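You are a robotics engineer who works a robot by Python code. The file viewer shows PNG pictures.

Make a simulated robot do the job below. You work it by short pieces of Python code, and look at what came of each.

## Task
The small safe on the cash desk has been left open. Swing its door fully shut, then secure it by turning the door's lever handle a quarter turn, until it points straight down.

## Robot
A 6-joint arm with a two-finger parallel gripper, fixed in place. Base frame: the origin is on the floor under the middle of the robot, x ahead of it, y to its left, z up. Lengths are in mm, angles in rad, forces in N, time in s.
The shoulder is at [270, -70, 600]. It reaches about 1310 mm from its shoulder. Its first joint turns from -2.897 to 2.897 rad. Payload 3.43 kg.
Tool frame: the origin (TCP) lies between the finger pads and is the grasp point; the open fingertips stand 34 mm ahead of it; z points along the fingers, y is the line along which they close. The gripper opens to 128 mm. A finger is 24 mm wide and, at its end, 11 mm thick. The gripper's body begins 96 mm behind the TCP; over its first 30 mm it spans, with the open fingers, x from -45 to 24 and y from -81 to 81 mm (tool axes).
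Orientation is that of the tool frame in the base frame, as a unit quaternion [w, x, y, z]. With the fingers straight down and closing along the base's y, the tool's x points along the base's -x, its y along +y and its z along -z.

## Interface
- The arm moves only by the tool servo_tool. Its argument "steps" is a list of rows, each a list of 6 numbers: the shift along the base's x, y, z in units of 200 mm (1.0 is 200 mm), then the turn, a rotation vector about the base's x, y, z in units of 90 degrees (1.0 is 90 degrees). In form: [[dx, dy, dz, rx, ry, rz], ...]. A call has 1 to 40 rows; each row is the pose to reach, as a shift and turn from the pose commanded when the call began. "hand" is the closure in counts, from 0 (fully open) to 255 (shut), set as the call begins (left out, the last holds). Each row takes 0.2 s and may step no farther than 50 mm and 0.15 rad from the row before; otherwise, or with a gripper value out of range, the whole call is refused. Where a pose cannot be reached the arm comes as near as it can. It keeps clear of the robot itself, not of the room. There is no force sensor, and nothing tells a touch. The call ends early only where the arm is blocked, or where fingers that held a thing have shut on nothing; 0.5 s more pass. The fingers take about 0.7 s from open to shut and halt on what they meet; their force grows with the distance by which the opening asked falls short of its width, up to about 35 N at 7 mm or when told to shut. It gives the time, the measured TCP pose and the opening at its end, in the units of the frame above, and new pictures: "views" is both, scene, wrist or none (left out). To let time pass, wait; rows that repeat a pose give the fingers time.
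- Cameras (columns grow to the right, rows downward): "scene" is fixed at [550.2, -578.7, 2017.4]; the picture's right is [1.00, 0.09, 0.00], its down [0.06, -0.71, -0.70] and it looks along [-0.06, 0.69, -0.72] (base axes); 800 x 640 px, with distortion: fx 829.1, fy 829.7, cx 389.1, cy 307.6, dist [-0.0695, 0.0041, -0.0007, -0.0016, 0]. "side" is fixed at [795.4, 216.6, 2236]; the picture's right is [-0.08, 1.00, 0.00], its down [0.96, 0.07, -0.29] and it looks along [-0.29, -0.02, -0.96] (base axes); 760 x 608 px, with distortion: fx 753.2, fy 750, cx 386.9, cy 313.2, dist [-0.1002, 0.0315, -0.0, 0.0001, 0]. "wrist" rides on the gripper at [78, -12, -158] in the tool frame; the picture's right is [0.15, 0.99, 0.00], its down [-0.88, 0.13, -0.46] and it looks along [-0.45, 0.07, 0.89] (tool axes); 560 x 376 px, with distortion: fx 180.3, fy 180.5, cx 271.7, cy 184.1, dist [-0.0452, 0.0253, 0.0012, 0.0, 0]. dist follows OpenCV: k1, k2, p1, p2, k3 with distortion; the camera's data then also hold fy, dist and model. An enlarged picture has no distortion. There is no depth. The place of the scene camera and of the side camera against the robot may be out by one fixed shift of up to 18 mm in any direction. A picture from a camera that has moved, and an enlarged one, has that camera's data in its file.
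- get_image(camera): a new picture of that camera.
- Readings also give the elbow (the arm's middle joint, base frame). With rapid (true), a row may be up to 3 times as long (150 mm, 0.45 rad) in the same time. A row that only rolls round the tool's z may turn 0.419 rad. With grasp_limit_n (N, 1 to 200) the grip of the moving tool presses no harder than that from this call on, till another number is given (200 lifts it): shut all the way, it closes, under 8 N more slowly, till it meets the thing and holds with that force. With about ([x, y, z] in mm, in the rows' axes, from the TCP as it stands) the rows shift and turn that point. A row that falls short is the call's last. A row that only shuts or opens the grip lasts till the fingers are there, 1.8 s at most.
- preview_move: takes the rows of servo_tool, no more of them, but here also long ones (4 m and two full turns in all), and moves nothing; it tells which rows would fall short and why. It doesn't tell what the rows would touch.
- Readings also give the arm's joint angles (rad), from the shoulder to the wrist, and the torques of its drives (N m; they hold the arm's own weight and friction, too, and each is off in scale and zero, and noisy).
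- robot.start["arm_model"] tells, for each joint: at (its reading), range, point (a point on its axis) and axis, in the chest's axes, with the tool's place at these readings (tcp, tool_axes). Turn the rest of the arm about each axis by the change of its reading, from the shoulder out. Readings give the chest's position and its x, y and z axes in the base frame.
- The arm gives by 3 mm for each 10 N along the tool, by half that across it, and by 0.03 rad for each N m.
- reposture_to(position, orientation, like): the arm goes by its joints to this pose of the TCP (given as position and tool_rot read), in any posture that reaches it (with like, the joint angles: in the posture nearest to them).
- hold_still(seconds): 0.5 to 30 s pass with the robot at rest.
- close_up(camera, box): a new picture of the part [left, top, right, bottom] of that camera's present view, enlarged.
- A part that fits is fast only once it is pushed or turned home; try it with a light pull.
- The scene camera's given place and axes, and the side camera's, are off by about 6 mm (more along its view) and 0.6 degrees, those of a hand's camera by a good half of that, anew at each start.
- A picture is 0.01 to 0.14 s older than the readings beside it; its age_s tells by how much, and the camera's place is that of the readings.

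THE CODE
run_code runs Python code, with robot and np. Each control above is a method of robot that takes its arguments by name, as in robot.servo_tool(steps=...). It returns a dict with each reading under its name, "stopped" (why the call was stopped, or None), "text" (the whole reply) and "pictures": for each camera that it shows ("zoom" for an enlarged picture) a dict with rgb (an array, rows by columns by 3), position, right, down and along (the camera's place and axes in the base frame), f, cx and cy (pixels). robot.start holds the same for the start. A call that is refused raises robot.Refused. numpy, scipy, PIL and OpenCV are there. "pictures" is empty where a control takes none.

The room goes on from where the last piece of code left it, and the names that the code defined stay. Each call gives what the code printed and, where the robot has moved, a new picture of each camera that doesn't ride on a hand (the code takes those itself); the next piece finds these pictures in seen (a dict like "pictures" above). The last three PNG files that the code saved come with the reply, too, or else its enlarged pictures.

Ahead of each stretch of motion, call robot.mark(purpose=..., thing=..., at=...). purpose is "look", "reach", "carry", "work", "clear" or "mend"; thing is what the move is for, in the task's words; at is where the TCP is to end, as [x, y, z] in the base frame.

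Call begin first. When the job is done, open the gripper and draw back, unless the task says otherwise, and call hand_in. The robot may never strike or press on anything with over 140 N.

Request:
begin()

```text
The code runs in /workdir/runs/start0.
clock: 0.0
position: [662.4, -120.1, 926.2]
tool_rot: [0.0, -0.001, 1.0, 0.0]
grip_width: 127.9
joint angles: [0.126, -0.246, 0.0, 1.881, 0.0, 1.506, -0.126]
joint torques: [0.25, -7.66, 0.03, -15.82, -0.01, 0.03, 0.07]
elbow: [174.1, -58.7, 1165.8]
chest position: [270.8, -1.0, 599.2]
chest axes: [[1.0, 0.0, -0.0013], [0.0, 1.0, 0.0008], [0.0013, -0.0008, 1.0]]
at 0 s; pictures: scene, side
```

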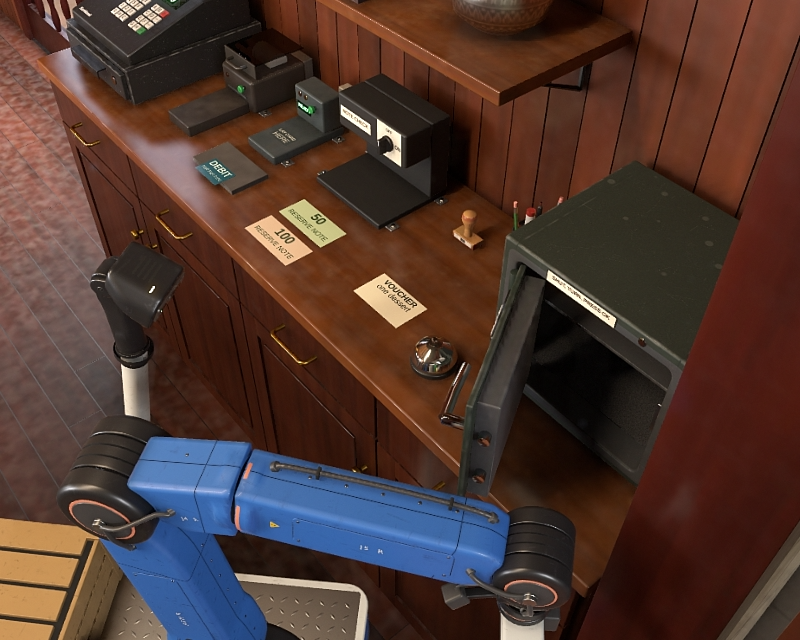

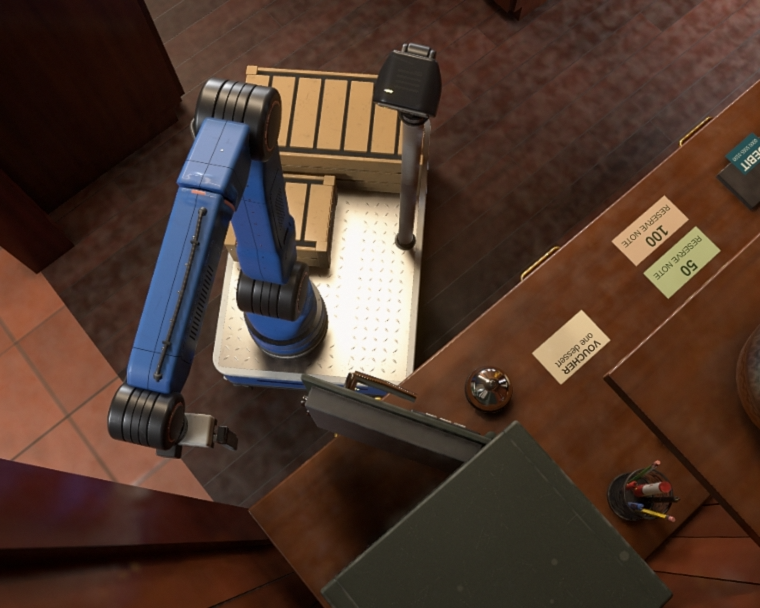

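```python
s=robot.start
for k,v in s.items():
    if k not in('pictures',):
        print(k,v)
for c,p in s['pictures'].items():
    print(c,{k:v for k,v in p.items() if k!='rgb'})
a=robot.close_up(camera='scene',box=[400,220,720,520])
b=robot.close_up(camera='side',box=[280,340,540,500])
w=robot.get_image(camera='wrist')
print(a['text']);print(w['text'])
from PIL import Image
Image.fromarray(a['pictures']['zoom']['rgb']).save('a.png')
Image.fromarray(b['pictures']['zoom']['rgb']).save('b.png')
Image.fromarray(w['pictures']['wrist']['rgb']).resize((1120,752)).save('w.png')
```

```text
stopped None
text clock: 0.0
position: [662.4, -120.1, 926.2]
tool_rot: [0.0, -0.001, 1.0, 0.0]
grip_width: 127.9
joint angles: [0.126, -0.246, 0.0, 1.881, 0.0, 1.506, -0.126]
joint torques: [0.25, -7.66, 0.03, -15.82, -0.01, 0.03, 0.07]
elbow: [174.1, -58.7, 1165.8]
chest position: [270.8, -1.0, 599.2]
chest axes: [[1.0, 0.0, -0.0013], [0.0, 1.0, 0.0008], [0.0013, -0.0008, 1.0]]
clock 0.0
position [662.4, -120.1, 926.2]
tool_rot [0.0, -0.001, 1.0, 0.0]
grip_width 127.9
joint angles [0.126, -0.246, 0.0, 1.881, 0.0, 1.506, -0.126]
joint torques [0.25, -7.66, 0.03, -15.82, -0.01, 0.03, 0.07]
elbow [174.1, -58.7, 1165.8]
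chest position [270.8, -1.0, 599.2]
chest axes [[1.0, 0.0, -0.0013], [0.0, 1.0, 0.0008], [0.0013, -0.0008, 1.0]]
arm_model {'at': [0.12619, -0.24609, 0.0, 1.88129, 0.0, 1.50587, -0.12619], 'range': [[-2.86234, 2.86234], [-1.46608, 2.05949], [0.0, 0.0], [0.03491, 2.56563], [-2.86234, 2.86234], [-2.00713, 2.00713], [-3.00197, 3.00197]], 'point': [[-0.6, -69.7, -163.4], [-0.8, -69.5, 1.6], [-42.5, -64.2, 168.1], [-96.6, -57.1, 567.6], [60.7, -77.0, 602.5], [389.0, -118.7, 581.6], [389.1, -118.7, 511.6]], 'axis': [[0.0013, -0.0008, -1.0], [0.1259, 0.992, -0.0006], [0.0, 0.0, 0.0], [0.1259, 0.992, -0.0006], [0.9901, -0.1257, -0.0631], [0.1259, 0.992, -0.0006], [0.0016, -0.0008, -1.0]], 'slides': [False, False, False, False, False, False, False], 'tcp': [389.4, -118.9, 330.6], 'tool_axes': [[-1.0, 0.0, -0.0016], [0.0, 1.0, -0.0008], [0.0016, -0.0008, -1.0]]}
scene {'position': array([ 550.2, -578.7, 2017.4]), 'right': array([0.9959, 0.0903, 0.    ]), 'down': array([ 0.0647, -0.7138, -0.6974]), 'along': array([-0.063 ,  0.6945, -0.7167]), 'f': 829.1, 'cx': 389.1, 'cy': 307.6, 'fy': 829.7, 'dist': array([-0.0695,  0.0041, -0.0007, -0.0016,  0.    ]), 'model': 'radial', 'age_s': 0.021}
wrist {'position': array([ 584.7, -132.3, 1086. ]), 'right': array([-1.462e-01,  9.892e-01,  1.000e-04]), 'down': array([0.8807, 0.1301, 0.4556]), 'along': array([ 0.4507,  0.0667, -0.8902]), 'f': 180.3, 'cx': 271.7, 'cy': 184.1, 'fy': 180.5, 'dist': array([-0.0452,  0.0253,  0.0012,  0.    ,  0.    ]), 'model': 'radial', 'age_s': 0.043}
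side {'position': array([ 795.4,  216.6, 2236. ]), 'right': array([-0.0764,  0.9971,  0.    ]), 'down': array([ 0.9553,  0.0732, -0.2864]), 'along': array([-0.2856, -0.0219, -0.9581]), 'f': 753.2, 'cx': 386.9, 'cy': 313.2, 'fy': 750.0, 'dist': array([-1.002e-01,  3.150e-02, -0.000e+00,  1.000e-04,  0.000e+00]), 'model': 'radial', 'age_s': 0.025}
2.10 times; it has an f, cx and cy of its own
taken
at 0 s; pictures: a.png, b.png, w.png
```

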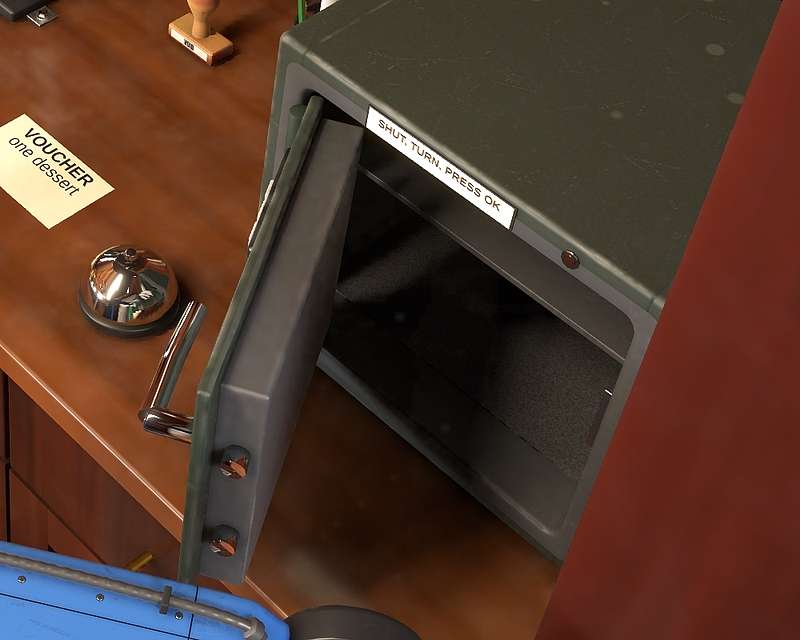

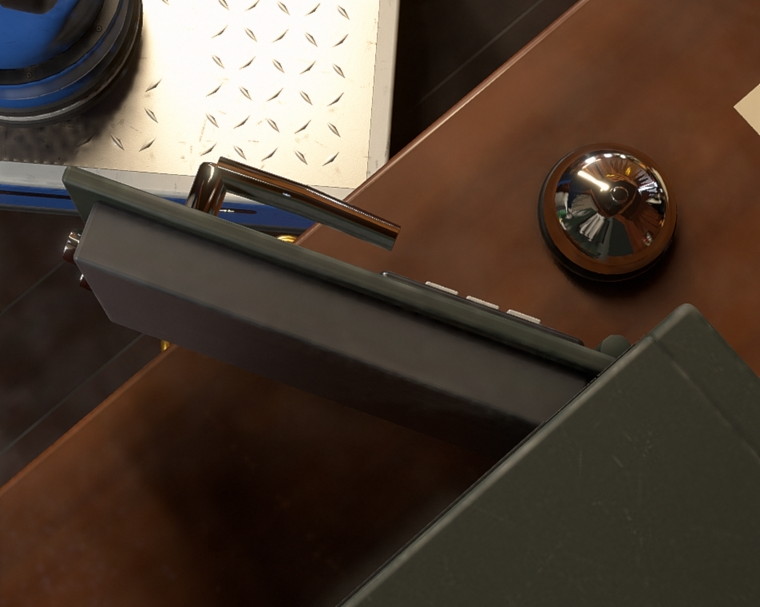

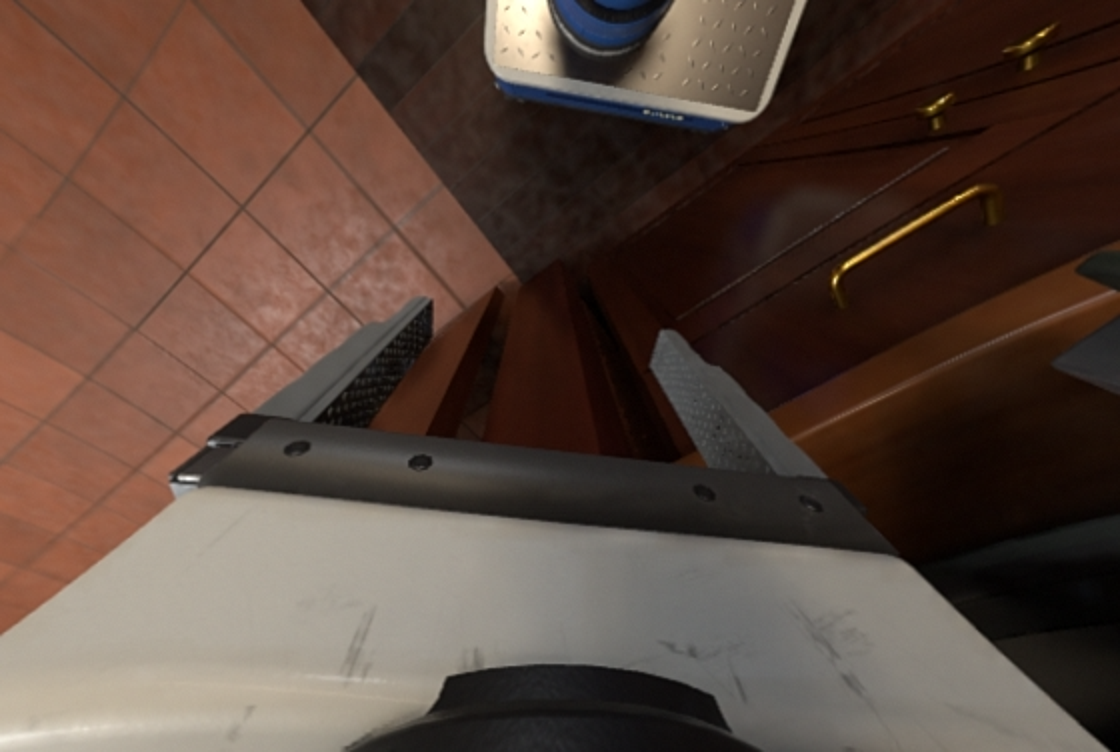

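```python
import cv2
from PIL import Image
Z={}
def zoom(name,cam,box):
    r=robot.close_up(camera=cam,box=box); p=r['pictures']['zoom']; Z[name]=p
    Image.fromarray(p['rgb']).save(name+'.png'); print(name,{k:v for k,v in p.items() if k!='rgb'},p['rgb'].shape)
    return p
Z['a']=a['pictures']['zoom'];Z['b']=b['pictures']['zoom']
zoom('c','scene',[420,350,570,510])
zoom('d','side',[290,350,430,450])
zoom('e','scene',[460,220,610,360])
```

```text
c {'position': array([ 550.2, -578.7, 2017.4]), 'right': array([0.9959, 0.0903, 0.    ]), 'down': array([ 0.0647, -0.7138, -0.6974]), 'along': array([-0.063 ,  0.6945, -0.7167]), 'f': 3283.0, 'cx': -22.8, 'cy': -168.1, 'age_s': 0.021} (640, 800, 3)
d {'position': array([ 795.4,  216.6, 2236. ]), 'right': array([-0.0764,  0.9971,  0.    ]), 'down': array([ 0.9553,  0.0732, -0.2864]), 'along': array([-0.2856, -0.0219, -0.9581]), 'f': 4069.1, 'cx': 526.1, 'cy': -169.6, 'age_s': 0.025} (607, 760, 3)
e {'position': array([ 550.2, -578.7, 2017.4]), 'right': array([0.9959, 0.0903, 0.    ]), 'down': array([ 0.0647, -0.7138, -0.6974]), 'along': array([-0.063 ,  0.6945, -0.7167]), 'f': 3768.4, 'cx': -266.9, 'cy': 400.1, 'age_s': 0.021} (640, 800, 3)
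at 0 s; pictures: c.png, d.png, e.png
```

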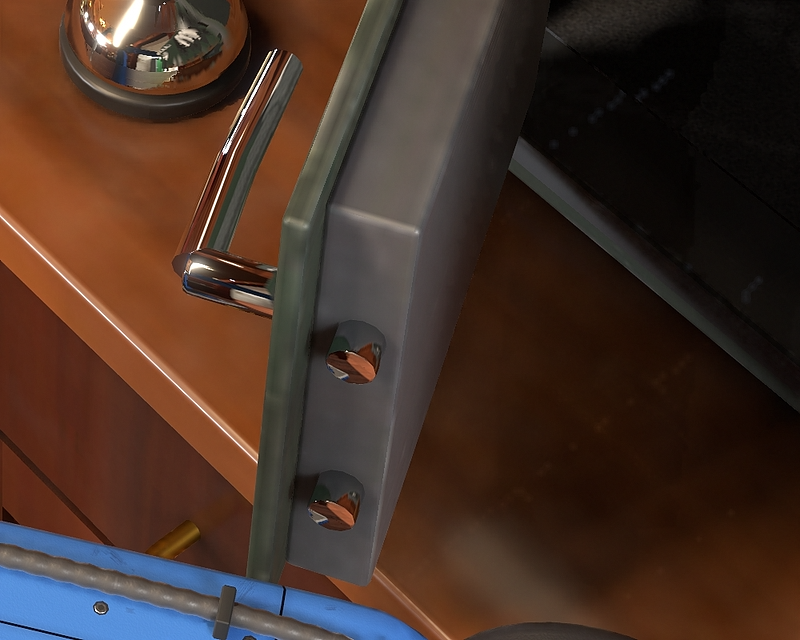

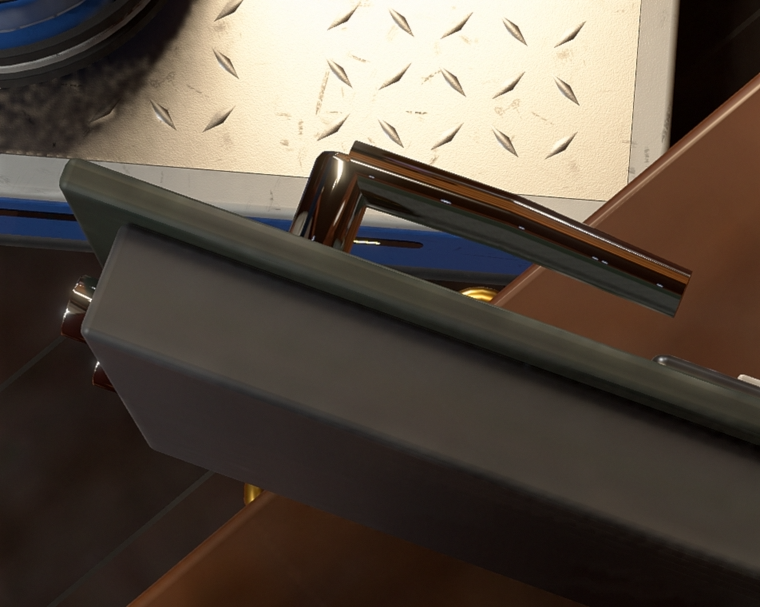

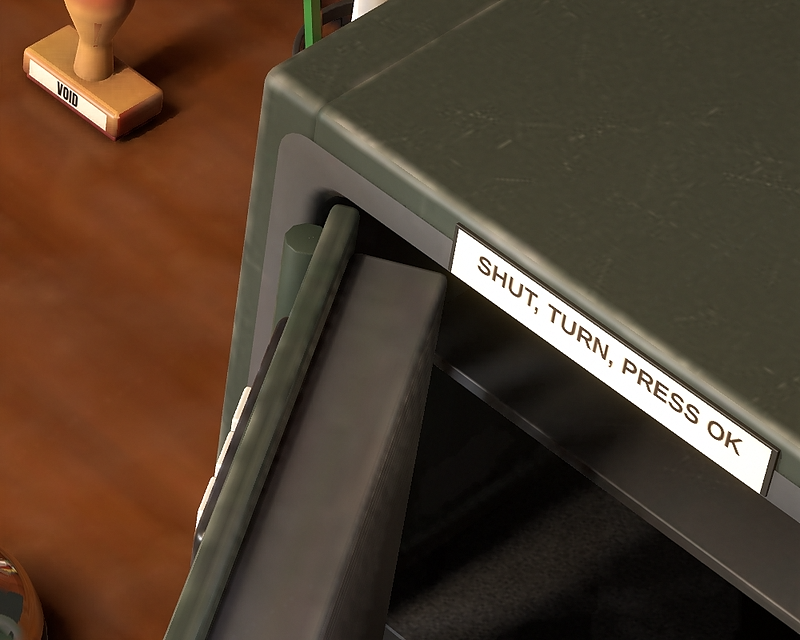

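```python
zoom('f','side',[420,380,550,484])
zoom('g','side',[230,440,450,608])
zoom('h','scene',[560,290,740,500])
```

```text
f {'position': array([ 795.4,  216.6, 2236. ]), 'right': array([-0.0764,  0.9971,  0.    ]), 'down': array([ 0.9553,  0.0732, -0.2864]), 'along': array([-0.2856, -0.0219, -0.9581]), 'f': 4309.2, 'cx': -185.9, 'cy': -384.4, 'age_s': 0.025} (607, 760, 3)
g {'position': array([ 795.4,  216.6, 2236. ]), 'right': array([-0.0764,  0.9971,  0.    ]), 'down': array([ 0.9553,  0.0732, -0.2864]), 'along': array([-0.2856, -0.0219, -0.9581]), 'f': 2554.9, 'cx': 542.6, 'cy': -425.4, 'age_s': 0.025} (607, 760, 3)
h {'position': array([ 550.2, -578.7, 2017.4]), 'right': array([0.9959, 0.0903, 0.    ]), 'down': array([ 0.0647, -0.7138, -0.6974]), 'along': array([-0.063 ,  0.6945, -0.7167]), 'f': 2483.2, 'cx': -392.9, 'cy': 52.9, 'age_s': 0.021} (640, 800, 3)
at 0 s; pictures: f.png, g.png, h.png
```

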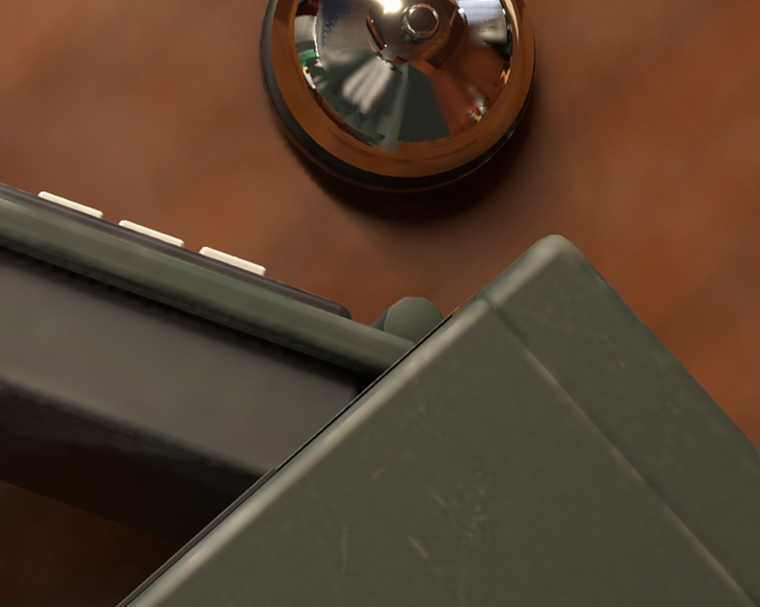

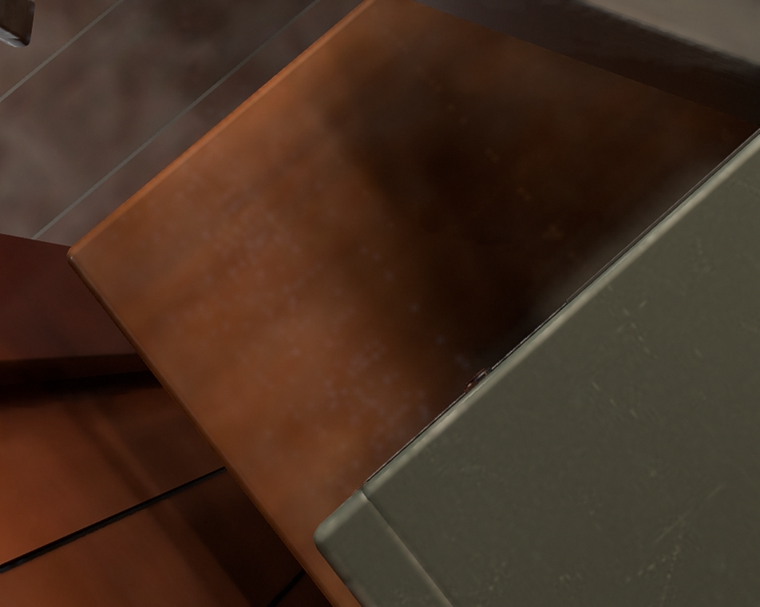

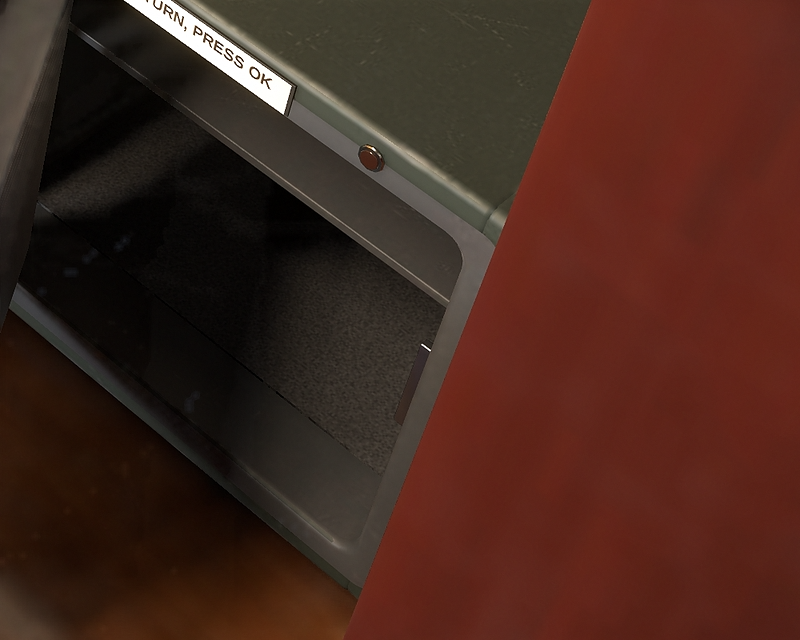

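```python
np.set_printoptions(precision=3,suppress=True)
Z['scene']=s['pictures']['scene'];Z['side']=s['pictures']['side'];Z['w0']=w['pictures']['wrist']
def ray(p,u,v):
    if isinstance(p,str):p=Z[p]
    if 'dist' in p:
        K=np.array([[p['f'],0,p['cx']],[0,p.get('fy',p['f']),p['cy']],[0,0,1.]])
        x,y=cv2.undistortPointsIter(np.array([[[u,v]]],float),K,np.array(p['dist'],float),None,None,(3,100,1e-9))[0,0]
    else: x,y=(u-p['cx'])/p['f'],(v-p['cy'])/p['f']
    d=x*np.array(p['right'])+y*np.array(p['down'])+np.array(p['along'])
    return np.array(p['position'],float),d/np.linalg.norm(d)
def proj(p,X):
    if isinstance(p,str):p=Z[p]
    X=np.atleast_2d(np.array(X,float))-p['position']
    c=np.stack([X@p['right'],X@p['down'],X@p['along']],1)
    K=np.array([[p['f'],0,p['cx']],[0,p.get('fy',p['f']),p['cy']],[0,0,1.]])
    return cv2.projectPoints(c,np.zeros(3),np.zeros(3),K,np.array(p.get('dist',np.zeros(5)),float))[0][:,0]
def tri(*obs):
    A=np.zeros((3,3));B=np.zeros(3);rs=[ray(*o) for o in obs]
    for o,d in rs:
        M=np.eye(3)-np.outer(d,d);A+=M;B+=M@o
    X=np.linalg.solve(A,B)
    return X,[round(float(np.linalg.norm(np.cross(X-o,d))),1) for o,d in rs]
def onz(p,u,v,z):
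    o,d=ray(p,u,v);return o+d*(z-o[2])/d[2]
P={}
for n,ob in dict(
 hinge=[('e',304,237),('f',413,322)],
 safeTL=[('e',274,73),('f',555,241)],
 seamL=[('e',322,108),('f',486,301)],
 seamR=[('h',492,212),('g',364,490)],
 led=[('h',371,157),('g',476,379)],
 doorTop=[('c',296,220),('d',70,174)],
 boxTopIn=[('c',417,232),('d',85,332)],
 boxTopOut=[('c',329,207),('d',124,226)],
 boxBotIn=[('c',369,584),('d',153,449)],
 levTip=[('c',287,58),('d',683,294)],
 levRoot=[('c',187,265),('d',345,165)],
 bell=[('a',130,255),('f',420,20)],
 vouch1=[('scene',384,273),('side',582,310)],
 vouch2=[('scene',354,291),('side',532,352)],
 vouch3=[('scene',396,328),('side',560,384)],
 vouch4=[('scene',427,309),('side',610,341)],
 deskC=[('scene',585,595),('side',250,510)],
 ).items():
    P[n],e=tri(*ob);print(n,P[n],e)
```

```text
hinge [ 651.284  353.296 1154.275] [6.3, 6.3]
safeTL [ 636.372  380.303 1202.294] [6.7, 6.7]
seamL [ 651.885  364.297 1202.099] [6.6, 6.6]
seamR [ 861.228  151.043 1203.115] [5.7, 5.7]
led [ 817.684  190.122 1190.788] [5.4, 5.4]
doorTop [ 588.523   77.276 1173.196] [5.7, 5.7]
boxTopIn [ 628.413   84.369 1162.157] [5.6, 5.6]
boxTopOut [ 599.543   91.777 1162.674] [5.8, 5.8]
boxBotIn [630.274  83.592 949.472] [6.4, 6.4]
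levTip [ 588.325  244.409 1057.977] [6.7, 6.7]
levRoot [ 556.09   142.951 1057.293] [5.3, 5.3]
bell [535.128 376.569 961.492] [7.2, 7.2]
vouch1 [418.798 517.335 991.155] [25.8, 25.8]
vouch2 [431.306 449.276 977.471] [38.8, 38.8]
vouch3 [474.929 531.989 808.932] [12.6, 12.6]
vouch4 [467.88  586.202 860.179] [61.2, 61.2]
deskC [777.802 -28.255 884.076] [6.7, 6.7]
at 0 s; pictures: none, as the robot has not moved
```

```python
for n,ob in dict(
 v1=[('scene',384,273),('side',610,341)],
 v2=[('scene',354,291),('side',582,310)],
 v3=[('scene',396,328),('side',532,352)],
 v4=[('scene',427,309),('side',560,384)],
 mastHead=[('scene',140,275),('side',408,85)],
 mastCollar=[('scene',134,355),('side',412,120)],
 ).items():
    P[n],e=tri(*ob);print(n,P[n],e)
# post edges: vertical planes
for c,pts in [('scene',[(800,78),(580,640),(700,325)]),('side',[(0,459),(250,510),(0,548),(268,540),(0,560)])]:
    for q in pts:
        o,d=ray(c,*q);print(c,q,o[:2],np.degrees(np.arctan2(d[1],d[0])), d[2]/np.hypot(*d[:2]))
# door direction from top edges
for c,p1,p2,z in [('b',(68,167),(600,352),1174),('d',(74,159),(760,402),1174),('d',(85,334),(760,563),1162),('a',(198,392),(312,97),1174),('a',(269,399),(363,128),1162),('d',(355,141),(692,273),1060),('side',(516,422),(322,592),1202),('e',(459,225),(779,450),1200)]:
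    A=onz(c,*p1,z);B=onz(c,*p2,z);print(c,A,B,np.degrees(np.arctan2(*(A-B)[1::-1])))
from scipy.spatial.transform import Rotation as Ro, Slerp
am=s['arm_model'];C0=np.array(s['chest position']);CA=np.array(s['chest axes']).T
def fk(q,full=False):
    R=np.eye(3);t=np.zeros(3);pts=[]
    for i in range(7):
        p=np.array(am['point'][i]);ax=np.array(am['axis'][i])
        pts.append(C0+CA@(R@p+t))
        if np.linalg.norm(ax)<.5: continue
        Ri=Ro.from_rotvec(ax/np.linalg.norm(ax)*(q[i]-am['at'][i])).as_matrix()
        t=R@(p-Ri@p)+t;R=R@Ri
    X=C0+CA@(R@np.array(am['tcp'])+t);RR=CA@R@np.array(am['tool_axes']).T
    return (X,RR,np.array(pts)) if full else (X,RR)
print(fk(s['joint angles'],True))
zoom('i','side',[140,390,260,486])
zoom('j','scene',[420,540,560,640])
zoom('k','wrist',[380,60,560,230])
```

```text
v1 [427.175 598.083 902.937] [6.9, 6.9]
v2 [372.639 545.612 901.51 ] [8.8, 8.8]
v3 [461.216 453.176 904.759] [8.9, 8.9]
v4 [516.026 505.52  905.247] [7.7, 7.7]
mastHead [ 139.274  197.991 1249.227] [2.4, 2.4]
mastCollar [  88.186  206.653 1067.791] [1.0, 1.0]
scene (800, 78) [ 550.2 -578.7] 65.72825405396932 -0.5019541408087405
scene (580, 640) [ 550.2 -578.7] 65.13487522601542 -2.137725285881264
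scene (700, 325) [ 550.2 -578.7] 66.09431569875888 -0.9372866435466422
side (0, 459) [795.4 216.6] -95.75998491545802 -1.8893880490798085
side (250, 510) [795.4 216.6] -95.64326666625125 -5.544545124173681
side (0, 548) [795.4 216.6] -83.01943951241502 -1.9735809088836114
side (268, 540) [795.4 216.6] -83.22823747237105 -6.5410483056584905
side (0, 560) [795.4 216.6] -81.28797057146592 -1.977215520487983
b [ 579.535   78.605 1174.   ] [ 650.648  345.365 1174.   ] -104.92685209103392
d [ 578.973   79.392 1174.   ] [ 629.667  265.212 1174.   ] -105.25952218151497
d [ 623.429   85.879 1162.   ] [ 669.881  268.291 1162.   ] -104.28700374775656
a [ 590.495   73.938 1174.   ] [ 664.662  344.265 1174.   ] -105.34224367878825
a [ 634.517   81.776 1162.   ] [ 701.616  328.221 1162.   ] -105.23065165743735
d [ 544.028  146.71  1060.   ] [ 575.707  248.358 1060.   ] -107.3097460324507
side [ 630.47  382.61 1202.  ] [ 874.308  137.581 1202.   ] 134.8603151812634
e [ 700.508  311.286 1200.   ] [ 791.46   220.882 1200.   ] 135.17301832737476
(array([ 660.705, -120.099,  929.305]), array([[-1., -0.,  0.],
       [ 0.,  1., -0.],
       [-0., -0., -1.]]), array([[ 269.988,  -70.569,  435.745],
       [ 270.002,  -70.501,  600.745],
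       [ 228.532,  -65.344,  767.308],
       [ 174.986,  -58.579, 1166.889],
       [ 332.328,  -78.476, 1201.6  ],
       [ 660.613, -120.097, 1180.306],
       [ 660.627, -120.042, 1110.306]]))
i {'position': array([ 795.4,  216.6, 2236. ]), 'right': array([-0.076,  0.997,  0.   ]), 'down': array([ 0.955,  0.073, -0.286]), 'along': array([-0.286, -0.022, -0.958]), 'f': 4618.3, 'cx': 1539.7, 'cy': -474.6, 'age_s': 0.025} (607, 760, 3)
j {'position': array([ 550.2, -578.7, 2017.4]), 'right': array([0.996, 0.09 , 0.   ]), 'down': array([ 0.065, -0.714, -0.697]), 'along': array([-0.063,  0.695, -0.717]), 'f': 4650.3, 'cx': -175.3, 'cy': -1282.3, 'age_s': 0.021} (640, 800, 3)
k {'position': array([ 584.7, -132.3, 1086. ]), 'right': array([-0.146,  0.989,  0.   ]), 'down': array([0.881, 0.13 , 0.456]), 'along': array([ 0.451,  0.067, -0.89 ]), 'f': 390.6, 'cx': -140.0, 'cy': 274.9, 'age_s': 0.043} (375, 560, 3)
at 0 s; pictures: i.png, j.png, k.png
```

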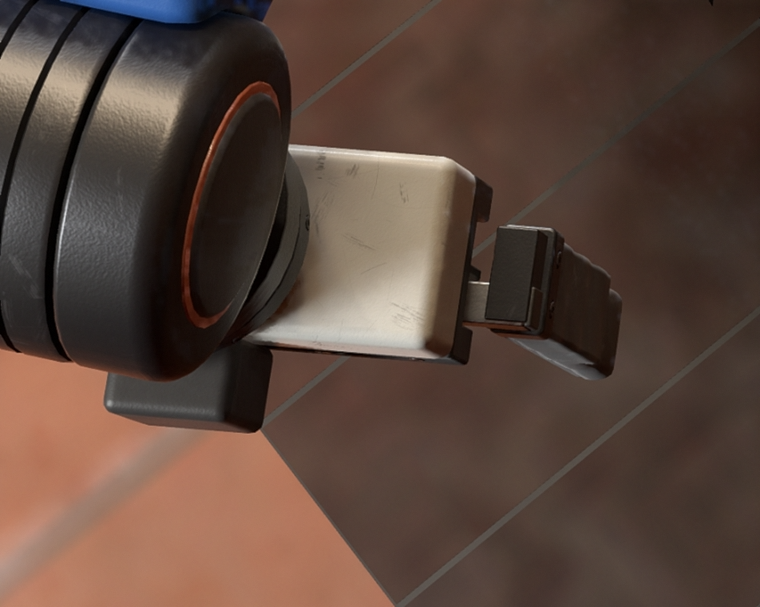

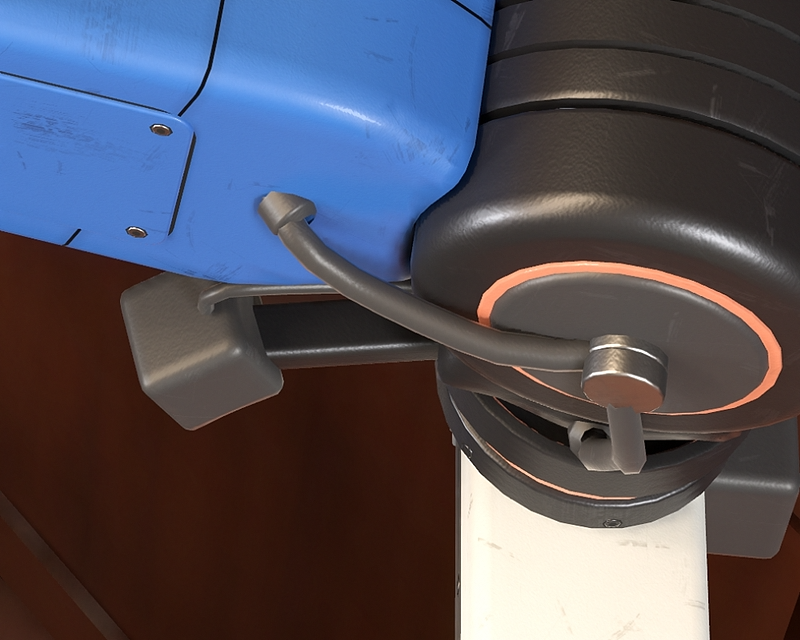

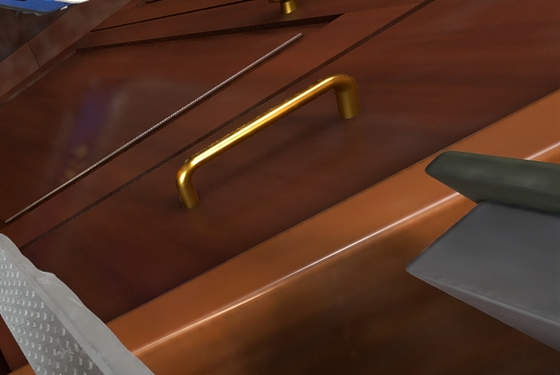

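```python
from scipy.optimize import least_squares
print('post foot',onz('w0',250,143,0))
print(tri(('c',369,584),('d',153,449),('k',407,269)),tri(('d',153,449),('k',407,269)),tri(('c',369,584),('k',407,269)))
act=[0,1,3,4,5,6]
def ik(X,R,q0):
    q0=np.array(q0,float)
    def f(v):
        q=q0.copy();q[act]=v;x,r=fk(q)
        return np.r_[x-X,300*Ro.from_matrix(r@R.T).as_rotvec()]
    r=least_squares(f,q0[act]);q=q0.copy();q[act]=r.x;return q,np.linalg.norm(r.fun)
def quat2R(q): return Ro.from_quat([q[1],q[2],q[3],q[0]]).as_matrix()
H=np.array([651.3,353.3,0]);TH0=np.radians(-105.1);THC=np.radians(-45.1)
def dframe(th):
    u=np.array([np.cos(th),np.sin(th),0]);n=np.array([u[1],-u[0],0]);return u,n
u,n=dframe(TH0)
for k in ['doorTop','boxTopIn','boxTopOut','levTip','levRoot','bell']:print(k,(P[k]-H)@u,(P[k]-H)@n,P[k][2])
uc,nc=dframe(THC)
for k in ['seamL','seamR','led','deskC','bell']:print(k,(P[k]-H)@uc,(P[k]-H)@nc,P[k][2])
def Rtool(th):
    u,n=dframe(th);return np.stack([u,np.cross(-n,u),-n],1)
G=H+u*165+n*33+[0,0,1057.5];PRE=G+n*75
print(G,PRE)
X0=np.array(s['position']);R0=quat2R(s['tool_rot'])
def bez(pts,t):
    pts=np.array(pts,float)
    while len(pts)>1:pts=pts[:-1]*(1-t)+pts[1:]*t
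    return pts[0]
def boxpts(x,y,z,k=4):
    return np.array([[a,b,c] for a in np.linspace(*x,k) for b in np.linspace(*y,k) for c in np.linspace(*z,k)])
TP=np.vstack([boxpts((-12,12),(-81,81),(-96,34),5),boxpts((-60,24),(-81,81),(-170,-96)),boxpts((60,105),(-35,12),(-190,-145))])
def dbox(Q,o,u,n,lo,hi):
    L=np.stack([(Q-o)@u,(Q-o)@n,Q[:,2]],1);return np.linalg.norm(np.maximum(0,np.maximum(lo-L,L-hi)),axis=1)
def clear(X,R,th=TH0):
    Q=X+TP@R.T;W=(X-251*R[:,2])[None];u,n=dframe(th);out=[]
    for o,uu,nn,lo,hi in [(H,u,n,[0,-60,935],[285,-5,1176]),(H,u,n,[120,-5,1047],[240,46,1068]),(H,uc,nc,[-1500,-400,0],[362,185,905]),(np.array([763,-107,0]),uc,nc,[0,-600,0],[300,0,2500])]:
        out.append(min(dbox(Q,o,uu,nn,np.array(lo),np.array(hi)).min(),dbox(W,o,uu,nn,np.array(lo),np.array(hi)).min()-70))
    return np.round(out)
sl=Slerp([0,1],Ro.from_matrix([R0,Rtool(TH0)]))
N=22;path=[]
q=np.array(s['joint angles'])
def ease(t): return 0.35*t+0.65*(3*t*t-2*t**3)
for i in range(1,N+1):
    t=ease(i/N)
    X=bez([X0,[500,-100,960],[450,90,1057],PRE],t);R=sl(t).as_matrix();path.append((X,R))
    q,e=ik(X,R,q);print(i,X.round(),(X-251*R[:,2]).round(),q[act].round(2),round(e,1),clear(X,R))
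for th in np.linspace(TH0,THC,13):
    u_,n_=dframe(th);X=H+u_*165+n_*33+[0,0,1057.5];R=Rtool(th);q,e=ik(X,R,q);print(round(np.degrees(th)),X.round(),q[act].round(2),round(e,1),clear(X,R,th))
A=H+uc*229+nc*33+[0,0,1057.5]
for ph in np.linspace(0,np.pi/2,4):
    Rr=Ro.from_rotvec(nc*ph).as_matrix();X2=A+Rr@(X-A);R2=Rr@R;q,e=ik(X2,R2,q);print(round(np.degrees(ph)),X2.round(),q[act].round(2),round(e,1),clear(X2,R2,THC))
```

```text
post foot [ 876.369 -222.41     0.   ]
(array([626.755,  84.246, 950.327]), [10.0, 2.8, 7.3]) (array([621.997,  85.916, 950.464]), [2.3, 2.3]) (array([627.608,  80.945, 952.903]), [8.6, 8.6])
doorTop 282.8471526452962 -11.29556099359006 1173.1960803846555
boxTopIn 265.6076061089497 -47.96074040258718 1162.157237636686
boxTopOut 265.97598426145817 -18.158124754479495 1162.6737034378632
levTip 121.53654525397444 32.4343991002887 1057.9772337336988
levRoot 227.8889164730664 37.1255434703152 1057.292871156861
bell 7.798162110647077 118.22277882534502 961.4924956359143
seamL -7.376770632521277 -8.176744762370129 1202.0985715513523
seamR 291.4487724444611 -5.932780568780201 1203.1147764305952
led 233.03084475376554 -2.673614752571881 1190.7877368297711
deskC 359.564767259509 179.72235232161142 884.07582954722
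bell -98.48484871341427 65.86479590332216 961.4924956359143
[ 576.456  202.594 1057.5  ] [ 504.046  222.132 1057.5  ]
1 [ 653. -119.  928.] [ 648. -112. 1179.] [ 0.11 -0.27  1.9  -0.02  1.49 -0.13] 0.0 [ 97. 158.  83.  45.]
2 [ 640. -116.  931.] [ 628. -101. 1182.] [ 0.08 -0.31  1.93 -0.06  1.47 -0.13] 0.0 [ 87. 149.  91.  65.]
3 [ 625. -112.  936.] [ 604.  -86. 1184.] [ 0.05 -0.35  1.95 -0.1   1.45 -0.12] 0.0 [ 74. 138. 101.  86.]
4 [ 609. -106.  941.] [ 576.  -68. 1187.] [-0.01 -0.4   1.98 -0.15  1.43 -0.11] 0.0 [ 56. 122. 111. 105.]
5 [591. -97. 947.] [ 545.  -47. 1189.] [-0.09 -0.45  2.01 -0.22  1.42 -0.07] 0.0 [ 43. 101. 120. 125.]
6 [573. -86. 955.] [ 513.  -23. 1190.] [-0.19 -0.5   2.03 -0.3   1.42 -0.01] 0.0 [ 30.  81. 127. 142.]
7 [556. -72. 964.] [ 480.    4. 1190.] [-0.34 -0.55  2.05 -0.4   1.45  0.08] 0.0 [ 32.  67. 133. 163.]
8 [540. -55. 973.] [ 446.   32. 1189.] [-0.53 -0.58  2.07 -0.51  1.5   0.19] 0.0 [ 44.  53. 135. 182.]
9 [525. -36. 983.] [ 414.   61. 1186.] [-0.74 -0.6   2.08 -0.63  1.58  0.31] 0.0 [ 61.  52. 136. 191.]
10 [513. -14. 994.] [ 383.   91. 1182.] [-0.96 -0.6   2.09 -0.73  1.68  0.42] 0.0 [ 74.  59. 133. 203.]
11 [ 502.    9. 1004.] [ 355.  120. 1175.] [-1.15 -0.58  2.1  -0.82  1.77  0.5 ] 0.0 [ 76.  67. 128. 216.]
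12 [ 494.   34. 1014.] [ 330.  148. 1167.] [-1.3  -0.55  2.1  -0.89  1.85  0.54] 0.0 [ 73.  78. 121. 232.]
13 [ 488.   59. 1024.] [ 309.  174. 1157.] [-1.41 -0.51  2.1  -0.97  1.91  0.56] 0.0 [ 67.  85. 112. 250.]
14 [ 485.   84. 1032.] [ 292.  198. 1145.] [-1.49 -0.47  2.11 -1.04  1.94  0.54] 0.0 [ 57.  67. 103. 270.]
15 [ 483.  108. 1040.] [ 278.  219. 1133.] [-1.54 -0.43  2.11 -1.11  1.96  0.52] 0.0 [ 47.  44.  93. 290.]
16 [ 484.  132. 1045.] [ 268.  236. 1120.] [-1.58 -0.4   2.11 -1.18  1.96  0.48] 0.0 [ 54.  27.  84. 307.]
17 [ 486.  153. 1050.] [ 262.  251. 1107.] [-1.6  -0.37  2.12 -1.24  1.95  0.44] 0.0 [ 61.  24.  76. 324.]
18 [ 489.  172. 1053.] [ 259.  263. 1095.] [-1.6  -0.35  2.13 -1.31  1.93  0.41] 0.0 [ 67.  29.  71. 340.]
19 [ 493.  189. 1056.] [ 258.  273. 1083.] [-1.61 -0.33  2.14 -1.36  1.9   0.38] 0.0 [ 72.  29.  69. 354.]
20 [ 497.  203. 1057.] [ 259.  279. 1073.] [-1.6  -0.31  2.15 -1.41  1.88  0.35] 0.0 [ 75.  29.  70. 366.]
21 [ 501.  214. 1057.] [ 260.  284. 1064.] [-1.6  -0.3   2.16 -1.45  1.86  0.33] 0.0 [ 78.  29.  71. 374.]
22 [ 504.  222. 1058.] [ 262.  288. 1058.] [-1.59 -0.29  2.17 -1.48  1.84  0.32] 0.0 [ 79.  28.  72. 380.]
-105 [ 576.  203. 1058.] [-1.38 -0.31  2.19 -1.55  1.64  0.3 ] 0.0 [  4.   0.  72. 316.]
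-100 [ 590.  197. 1058.] [-1.34 -0.36  2.22 -1.59  1.52  0.29] 0.0 [  4.   0.  72. 303.]
-95 [ 604.  192. 1058.] [-1.28 -0.41  2.25 -1.62  1.38  0.28] 0.0 [  4.   0.  72. 290.]
-90 [ 618.  188. 1058.] [-1.21 -0.45  2.27 -1.66  1.23  0.27] 0.0 [  4.   0.  72. 279.]
-85 [ 633.  186. 1058.] [-1.12 -0.48  2.29 -1.71  1.06  0.28] 0.0 [  4.   0.  72. 269.]
-80 [ 647.  185. 1058.] [-1.02 -0.5   2.3  -1.77  0.87  0.3 ] 0.0 [  4.   0.  72. 259.]
-75 [ 662.  185. 1058.] [-0.91 -0.52  2.31 -1.85  0.68  0.36] 0.0 [  4.   0.  72. 251.]
-70 [ 676.  187. 1058.] [-0.79 -0.52  2.31 -2.    0.49  0.48] 0.0 [  4.   0.  72. 237.]
-65 [ 691.  190. 1058.] [-0.68 -0.51  2.3  -2.31  0.33  0.77] 0.0 [  4.   0.  72. 213.]
-60 [ 705.  194. 1058.] [-0.57 -0.48  2.29 -2.94  0.24  1.37] 0.0 [  4.   0.  72. 190.]
-55 [ 719.  199. 1058.] [-0.48 -0.45  2.27 -3.63  0.28  2.04] 0.0 [  4.   0.  72. 170.]
-50 [ 732.  206. 1058.] [-0.4  -0.41  2.25 -3.99  0.39  2.38] 0.0 [  4.   0.  72. 151.]
-45 [ 744.  213. 1058.] [-0.34 -0.37  2.22 -4.18  0.52  2.54] 0.0 [  4.   0.  72. 135.]
0 [ 744.  213. 1058.] [-0.34 -0.37  2.22 -4.18  0.52  2.54] 0.0 [  4.   0.  72. 135.]
30 [ 750.  207. 1026.] [-0.32 -0.35  2.28 -4.1   0.58  1.92] 0.0 [  4.   0.  20. 134.]
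60 [ 767.  190. 1002.] [-0.26 -0.31  2.3  -4.1   0.66  1.37] 0.0 [  4.   0.   5. 126.]
90 [790. 168. 994.] [-0.18 -0.27  2.29 -4.16  0.74  0.87] 0.0 [ 4. 42. 28. 95.]
at 0 s; pictures: none, as the robot has not moved
```

```python
def Rg(th,tilt,yaw):
    u,n=dframe(th);R=Rtool(th)
    # tilt: tool pitched down about the lever's line; yaw: back of the tool toward the door's free edge
    Rt=Ro.from_rotvec(-u*np.radians(tilt)).as_matrix()
    return Rt@R@Ro.from_rotvec([0,-np.radians(yaw),0]).as_matrix()
print(Rg(TH0,25,25))
def seq(tilt,yaw,al=165,dz=13):
    out=[]
    for th in np.linspace(TH0,THC,25):
        u_,n_=dframe(th);R=Rg(th,tilt,yaw);X=H+u_*al+n_*35+[0,0,1057.5]-dz*R[:,2];out.append((X,R,th))
    A=H+uc*229+nc*35+[0,0,1057.5]
    for ph in np.linspace(0,np.radians(94),19)[1:]:
        Rr=Ro.from_rotvec(nc*ph).as_matrix();out.append((A+Rr@(X-A),Rr@R,THC))
    return out
for tilt,yaw in [(20,20),(20,25),(20,30),(25,20),(25,25),(25,30),(30,15),(30,20),(30,25),(30,30),(22,35)]:
    q=np.array([-1.3,-.4,0,2.1,-1.2,1.4,.3]);Q=[];Cc=[]
    for X,R,th in seq(tilt,yaw):
        q,e=ik(X,R,q);Q.append(q);Cc.append(clear(X,R,th))
    Q=np.array(Q);print(tilt,yaw,'j4',Q[:,4].min().round(2),Q[:,4].max().round(2),'j5min',Q[:25,5].min().round(2),Q[25:,5].min().round(2),'j6',Q[:,6].min().round(2),Q[:,6].max().round(2),'step',np.abs(np.diff(Q,axis=0)).max().round(2),np.min(Cc,0))
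zoom('l','scene',[425,355,505,435])
zoom('m','side',[340,355,425,423])
```

```text
[[ 0.134 -0.408  0.903]
 [-0.975  0.11   0.194]
 [-0.179 -0.906 -0.383]]
20 20 j4 -1.24 1.27 j5min 0.32 0.08 j6 -3.41 0.07 step 0.36 [ 0.  0. 37. 72.]
20 25 j4 -1.24 1.29 j5min 0.31 0.21 j6 -3.35 0.05 step 0.39 [ 0.  0. 36. 59.]
20 30 j4 -1.23 1.31 j5min 0.3 0.34 j6 -3.33 0.01 step 0.43 [ 0.  0. 36. 38.]
25 20 j4 -1.14 1.15 j5min 0.43 0.18 j6 -3.05 0.02 step 0.37 [ 0.  0. 38. 72.]
25 25 j4 -1.13 1.19 j5min 0.42 0.26 j6 -3.09 -0.01 step 0.29 [ 0.  0. 37. 58.]
25 30 j4 -1.11 1.22 j5min 0.41 0.37 j6 -3.12 -0.05 step 0.32 [ 0.  0. 37. 38.]
30 15 j4 -1.75 0.97 j5min 0.55 0.26 j6 -2.73 -0.01 step 0.28 [ 0.  0. 40. 86.]
30 20 j4 -1.33 1.04 j5min 0.54 0.3 j6 -2.82 -0.04 step 0.25 [ 0.  0. 39. 72.]
30 25 j4 -1.02 1.09 j5min 0.52 0.36 j6 -2.89 -0.07 step 0.23 [ 0.  0. 39. 58.]
30 30 j4 -0.98 1.13 j5min 0.5 0.44 j6 -2.94 -0.12 step 0.25 [ 0.  0. 38. 38.]
22 35 j4 -1.15 1.29 j5min 0.33 0.46 j6 -3.24 -0.06 step 0.41 [ 0.  0. 36. 18.]
l {'position': array([ 550.2, -578.7, 2017.4]), 'right': array([0.996, 0.09 , 0.   ]), 'down': array([ 0.065, -0.714, -0.697]), 'along': array([-0.063,  0.695, -0.717]), 'f': 6597.8, 'cx': -205.9, 'cy': -377.1, 'age_s': 0.021} (640, 800, 3)
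m {'position': array([ 795.4,  216.6, 2236. ]), 'right': array([-0.076,  0.997,  0.   ]), 'down': array([ 0.955,  0.073, -0.286]), 'along': array([-0.286, -0.022, -0.958]), 'f': 6665.0, 'cx': 418.9, 'cy': -371.6, 'age_s': 0.025} (607, 760, 3)
at 0 s; pictures: l.png, m.png
```

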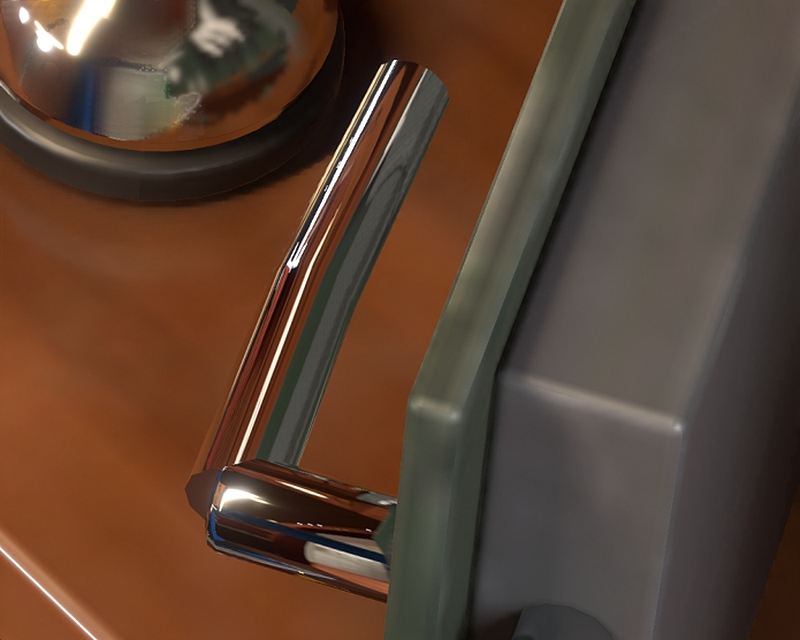

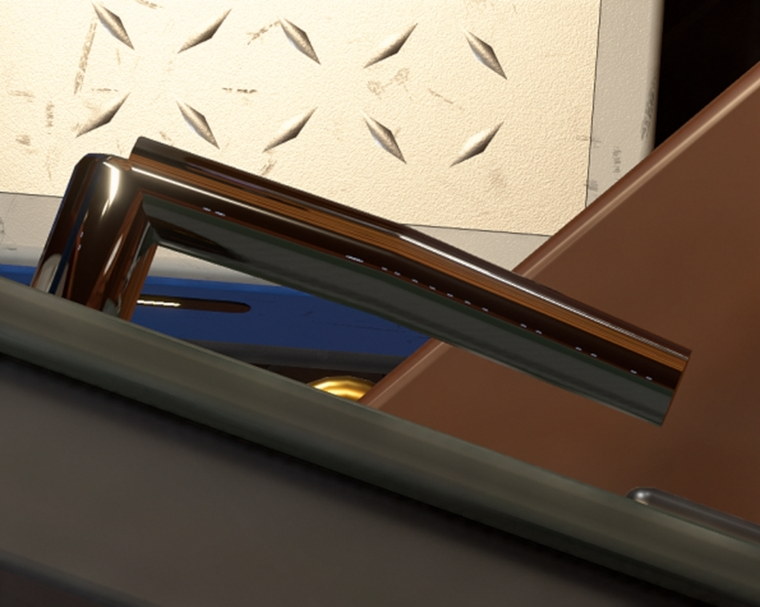

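```python
TILT,YAW=30,20
RG=Rg(TH0,TILT,YAW)
G=H+u*165+n*35+[0,0,1057.5]-13*RG[:,2];PRE=G-65*RG[:,2]
print(G,PRE)
sl=Slerp([0,1],Ro.from_matrix([R0,RG]))
N=18;path=[];q=np.array(s['joint angles'])
for i in range(1,N+1):
    t=ease(i/N)
    X=bez([X0,[490,-120,970],[430,110,1100],PRE],t);R=sl(t).as_matrix();path.append((X,R))
    q,e=ik(X,R,q);print(i,X.round(),(X-251*R[:,2]).round(),q[act].round(2),round(e,1),clear(X,R))
CMD=[X0.copy(),R0.copy()]
def rows(path):
    return [list(map(float,np.r_[(X-CMD[0])/200,Ro.from_matrix(R@CMD[1].T).as_rotvec()/(np.pi/2)])) for X,R in path]
def stepmax(path):
    pp=[tuple(CMD)]+list(path)
    return max(np.linalg.norm(b[0]-a[0]) for a,b in zip(pp,pp[1:])),max(Ro.from_matrix(b[1]@a[1].T).magnitude() for a,b in zip(pp,pp[1:]))
print(stepmax(path))
print(robot.preview_move(steps=rows(path))['text'])
full=path[2::3]+[(X,R) for X,R,_ in seq(TILT,YAW)][::2]
print(robot.preview_move(steps=rows(full))['text'])
```

```text
[ 563.153  201.578 1063.608] [ 506.291  193.894 1094.148]
1 [ 650. -120.  930.] [ 643. -115. 1181.] [ 0.12 -0.28  1.9  -0.01  1.49 -0.15] 0.0 [ 99. 160.  86.  50.]
2 [ 632. -118.  935.] [ 617. -108. 1186.] [ 0.11 -0.32  1.93 -0.03  1.47 -0.19] 0.0 [ 91. 154.  99.  76.]
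3 [ 611. -113.  943.] [ 584.  -96. 1192.] [ 0.08 -0.38  1.96 -0.06  1.46 -0.22] 0.0 [ 75. 141. 113. 101.]
4 [ 588. -104.  953.] [ 547.  -81. 1199.] [ 0.04 -0.45  1.98 -0.09  1.44 -0.25] 0.0 [ 65. 122. 127. 127.]
5 [565. -91. 965.] [ 508.  -62. 1208.] [-0.04 -0.52  2.   -0.13  1.43 -0.26] 0.0 [ 57. 105. 139. 145.]
6 [543. -73. 980.] [ 468.  -39. 1217.] [-0.16 -0.58  2.01 -0.18  1.43 -0.23] 0.0 [ 57.  94. 148. 168.]
7 [522. -50. 995.] [ 428.  -13. 1225.] [-0.35 -0.63  2.01 -0.27  1.45 -0.15] 0.0 [ 80.  82. 153. 185.]
8 [ 505.  -24. 1012.] [ 392.   15. 1233.] [-0.61 -0.66  2.01 -0.4   1.49 -0.01] 0.0 [ 92.  87. 155. 197.]
9 [ 491.    5. 1029.] [ 359.   43. 1239.] [-0.91 -0.67  2.   -0.53  1.57  0.14] 0.0 [ 94. 105. 154. 212.]
10 [ 481.   36. 1045.] [ 331.   69. 1243.] [-1.16 -0.65  1.98 -0.65  1.64  0.25] 0.0 [ 81. 100. 150. 230.]
11 [ 475.   66. 1059.] [ 309.   94. 1245.] [-1.34 -0.62  1.97 -0.74  1.69  0.29] 0.0 [ 60.  74. 145. 251.]
12 [ 474.   95. 1071.] [ 293.  115. 1244.] [-1.45 -0.59  1.96 -0.82  1.7   0.28] 0.0 [ 35.  52. 138. 268.]
13 [ 475.  121. 1081.] [ 283.  132. 1241.] [-1.51 -0.56  1.95 -0.88  1.68  0.24] 0.0 [ 35.  34. 131. 285.]
14 [ 480.  144. 1087.] [ 278.  145. 1236.] [-1.53 -0.54  1.95 -0.94  1.64  0.19] 0.0 [ 38.  33. 124. 301.]
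15 [ 487.  163. 1092.] [ 277.  154. 1230.] [-1.54 -0.53  1.96 -0.98  1.59  0.13] 0.0 [ 38.  35. 118. 314.]
16 [ 494.  177. 1094.] [ 280.  160. 1223.] [-1.53 -0.52  1.97 -1.02  1.53  0.08] 0.0 [ 36.  31. 113. 323.]
17 [ 501.  187. 1094.] [ 283.  163. 1217.] [-1.51 -0.52  1.98 -1.04  1.48  0.04] 0.0 [ 34.  26. 109. 329.]
18 [ 506.  194. 1094.] [ 287.  164. 1212.] [-1.5  -0.52  1.99 -1.06  1.44  0.01] 0.0 [ 32.  23. 106. 332.]
(np.float64(36.33379944778827), 0.13148669114804923)
every row is in reach
would fall short: row 26, 27, 28 (row 26: joint 6 at its end (1 is at the shoulder); short by 1.0 mm and 0.244 rad; another posture of the arm reaches the last pose)
at 0 s; pictures: scene, side
```

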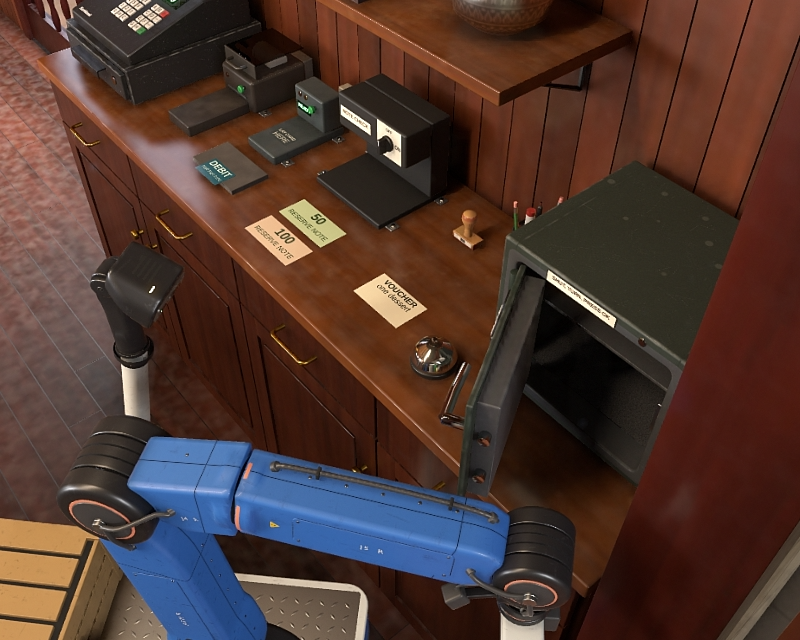

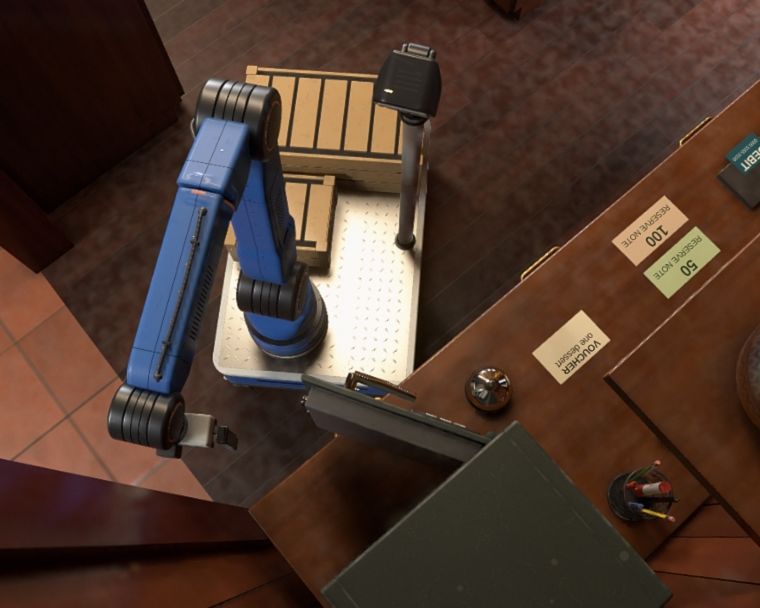

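```python
rr=np.array(rows(full));print(np.c_[rr[-6:,3:],np.linalg.norm(rr[-6:,3:],axis=1)])
for i in range(1,len(rr)):
    if rr[i,3:]@rr[i-1,3:]<0:
        m=np.linalg.norm(rr[i,3:]);rr[i,3:]*=(m-4)/m
print(robot.preview_move(steps=rr.tolist())['text'])
zoom('n','scene',[70,230,210,380])
zoom('o','side',[350,35,470,135])
```

```text
[[-0.597 -0.632  1.673  1.885]
 [-0.731 -0.546  1.711  1.939]
 [-0.867 -0.451  1.737  1.993]
 [ 0.956  0.331 -1.67   1.952]
 [ 1.028  0.212 -1.582  1.899]
 [ 1.089  0.097 -1.487  1.845]]
every row is in reach
n {'position': array([ 550.2, -578.7, 2017.4]), 'right': array([0.996, 0.09 , 0.   ]), 'down': array([ 0.065, -0.714, -0.697]), 'along': array([-0.063,  0.695, -0.717]), 'f': 3507.0, 'cx': 1460.6, 'cy': 330.5, 'age_s': 0.021} (640, 800, 3)
o {'position': array([ 795.4,  216.6, 2236. ]), 'right': array([-0.076,  0.997,  0.   ]), 'down': array([ 0.955,  0.073, -0.286]), 'along': array([-0.286, -0.022, -0.958]), 'f': 4413.6, 'cx': 242.4, 'cy': 1661.3, 'age_s': 0.025} (607, 760, 3)
at 0 s; pictures: scene, side, n.png, o.png
```

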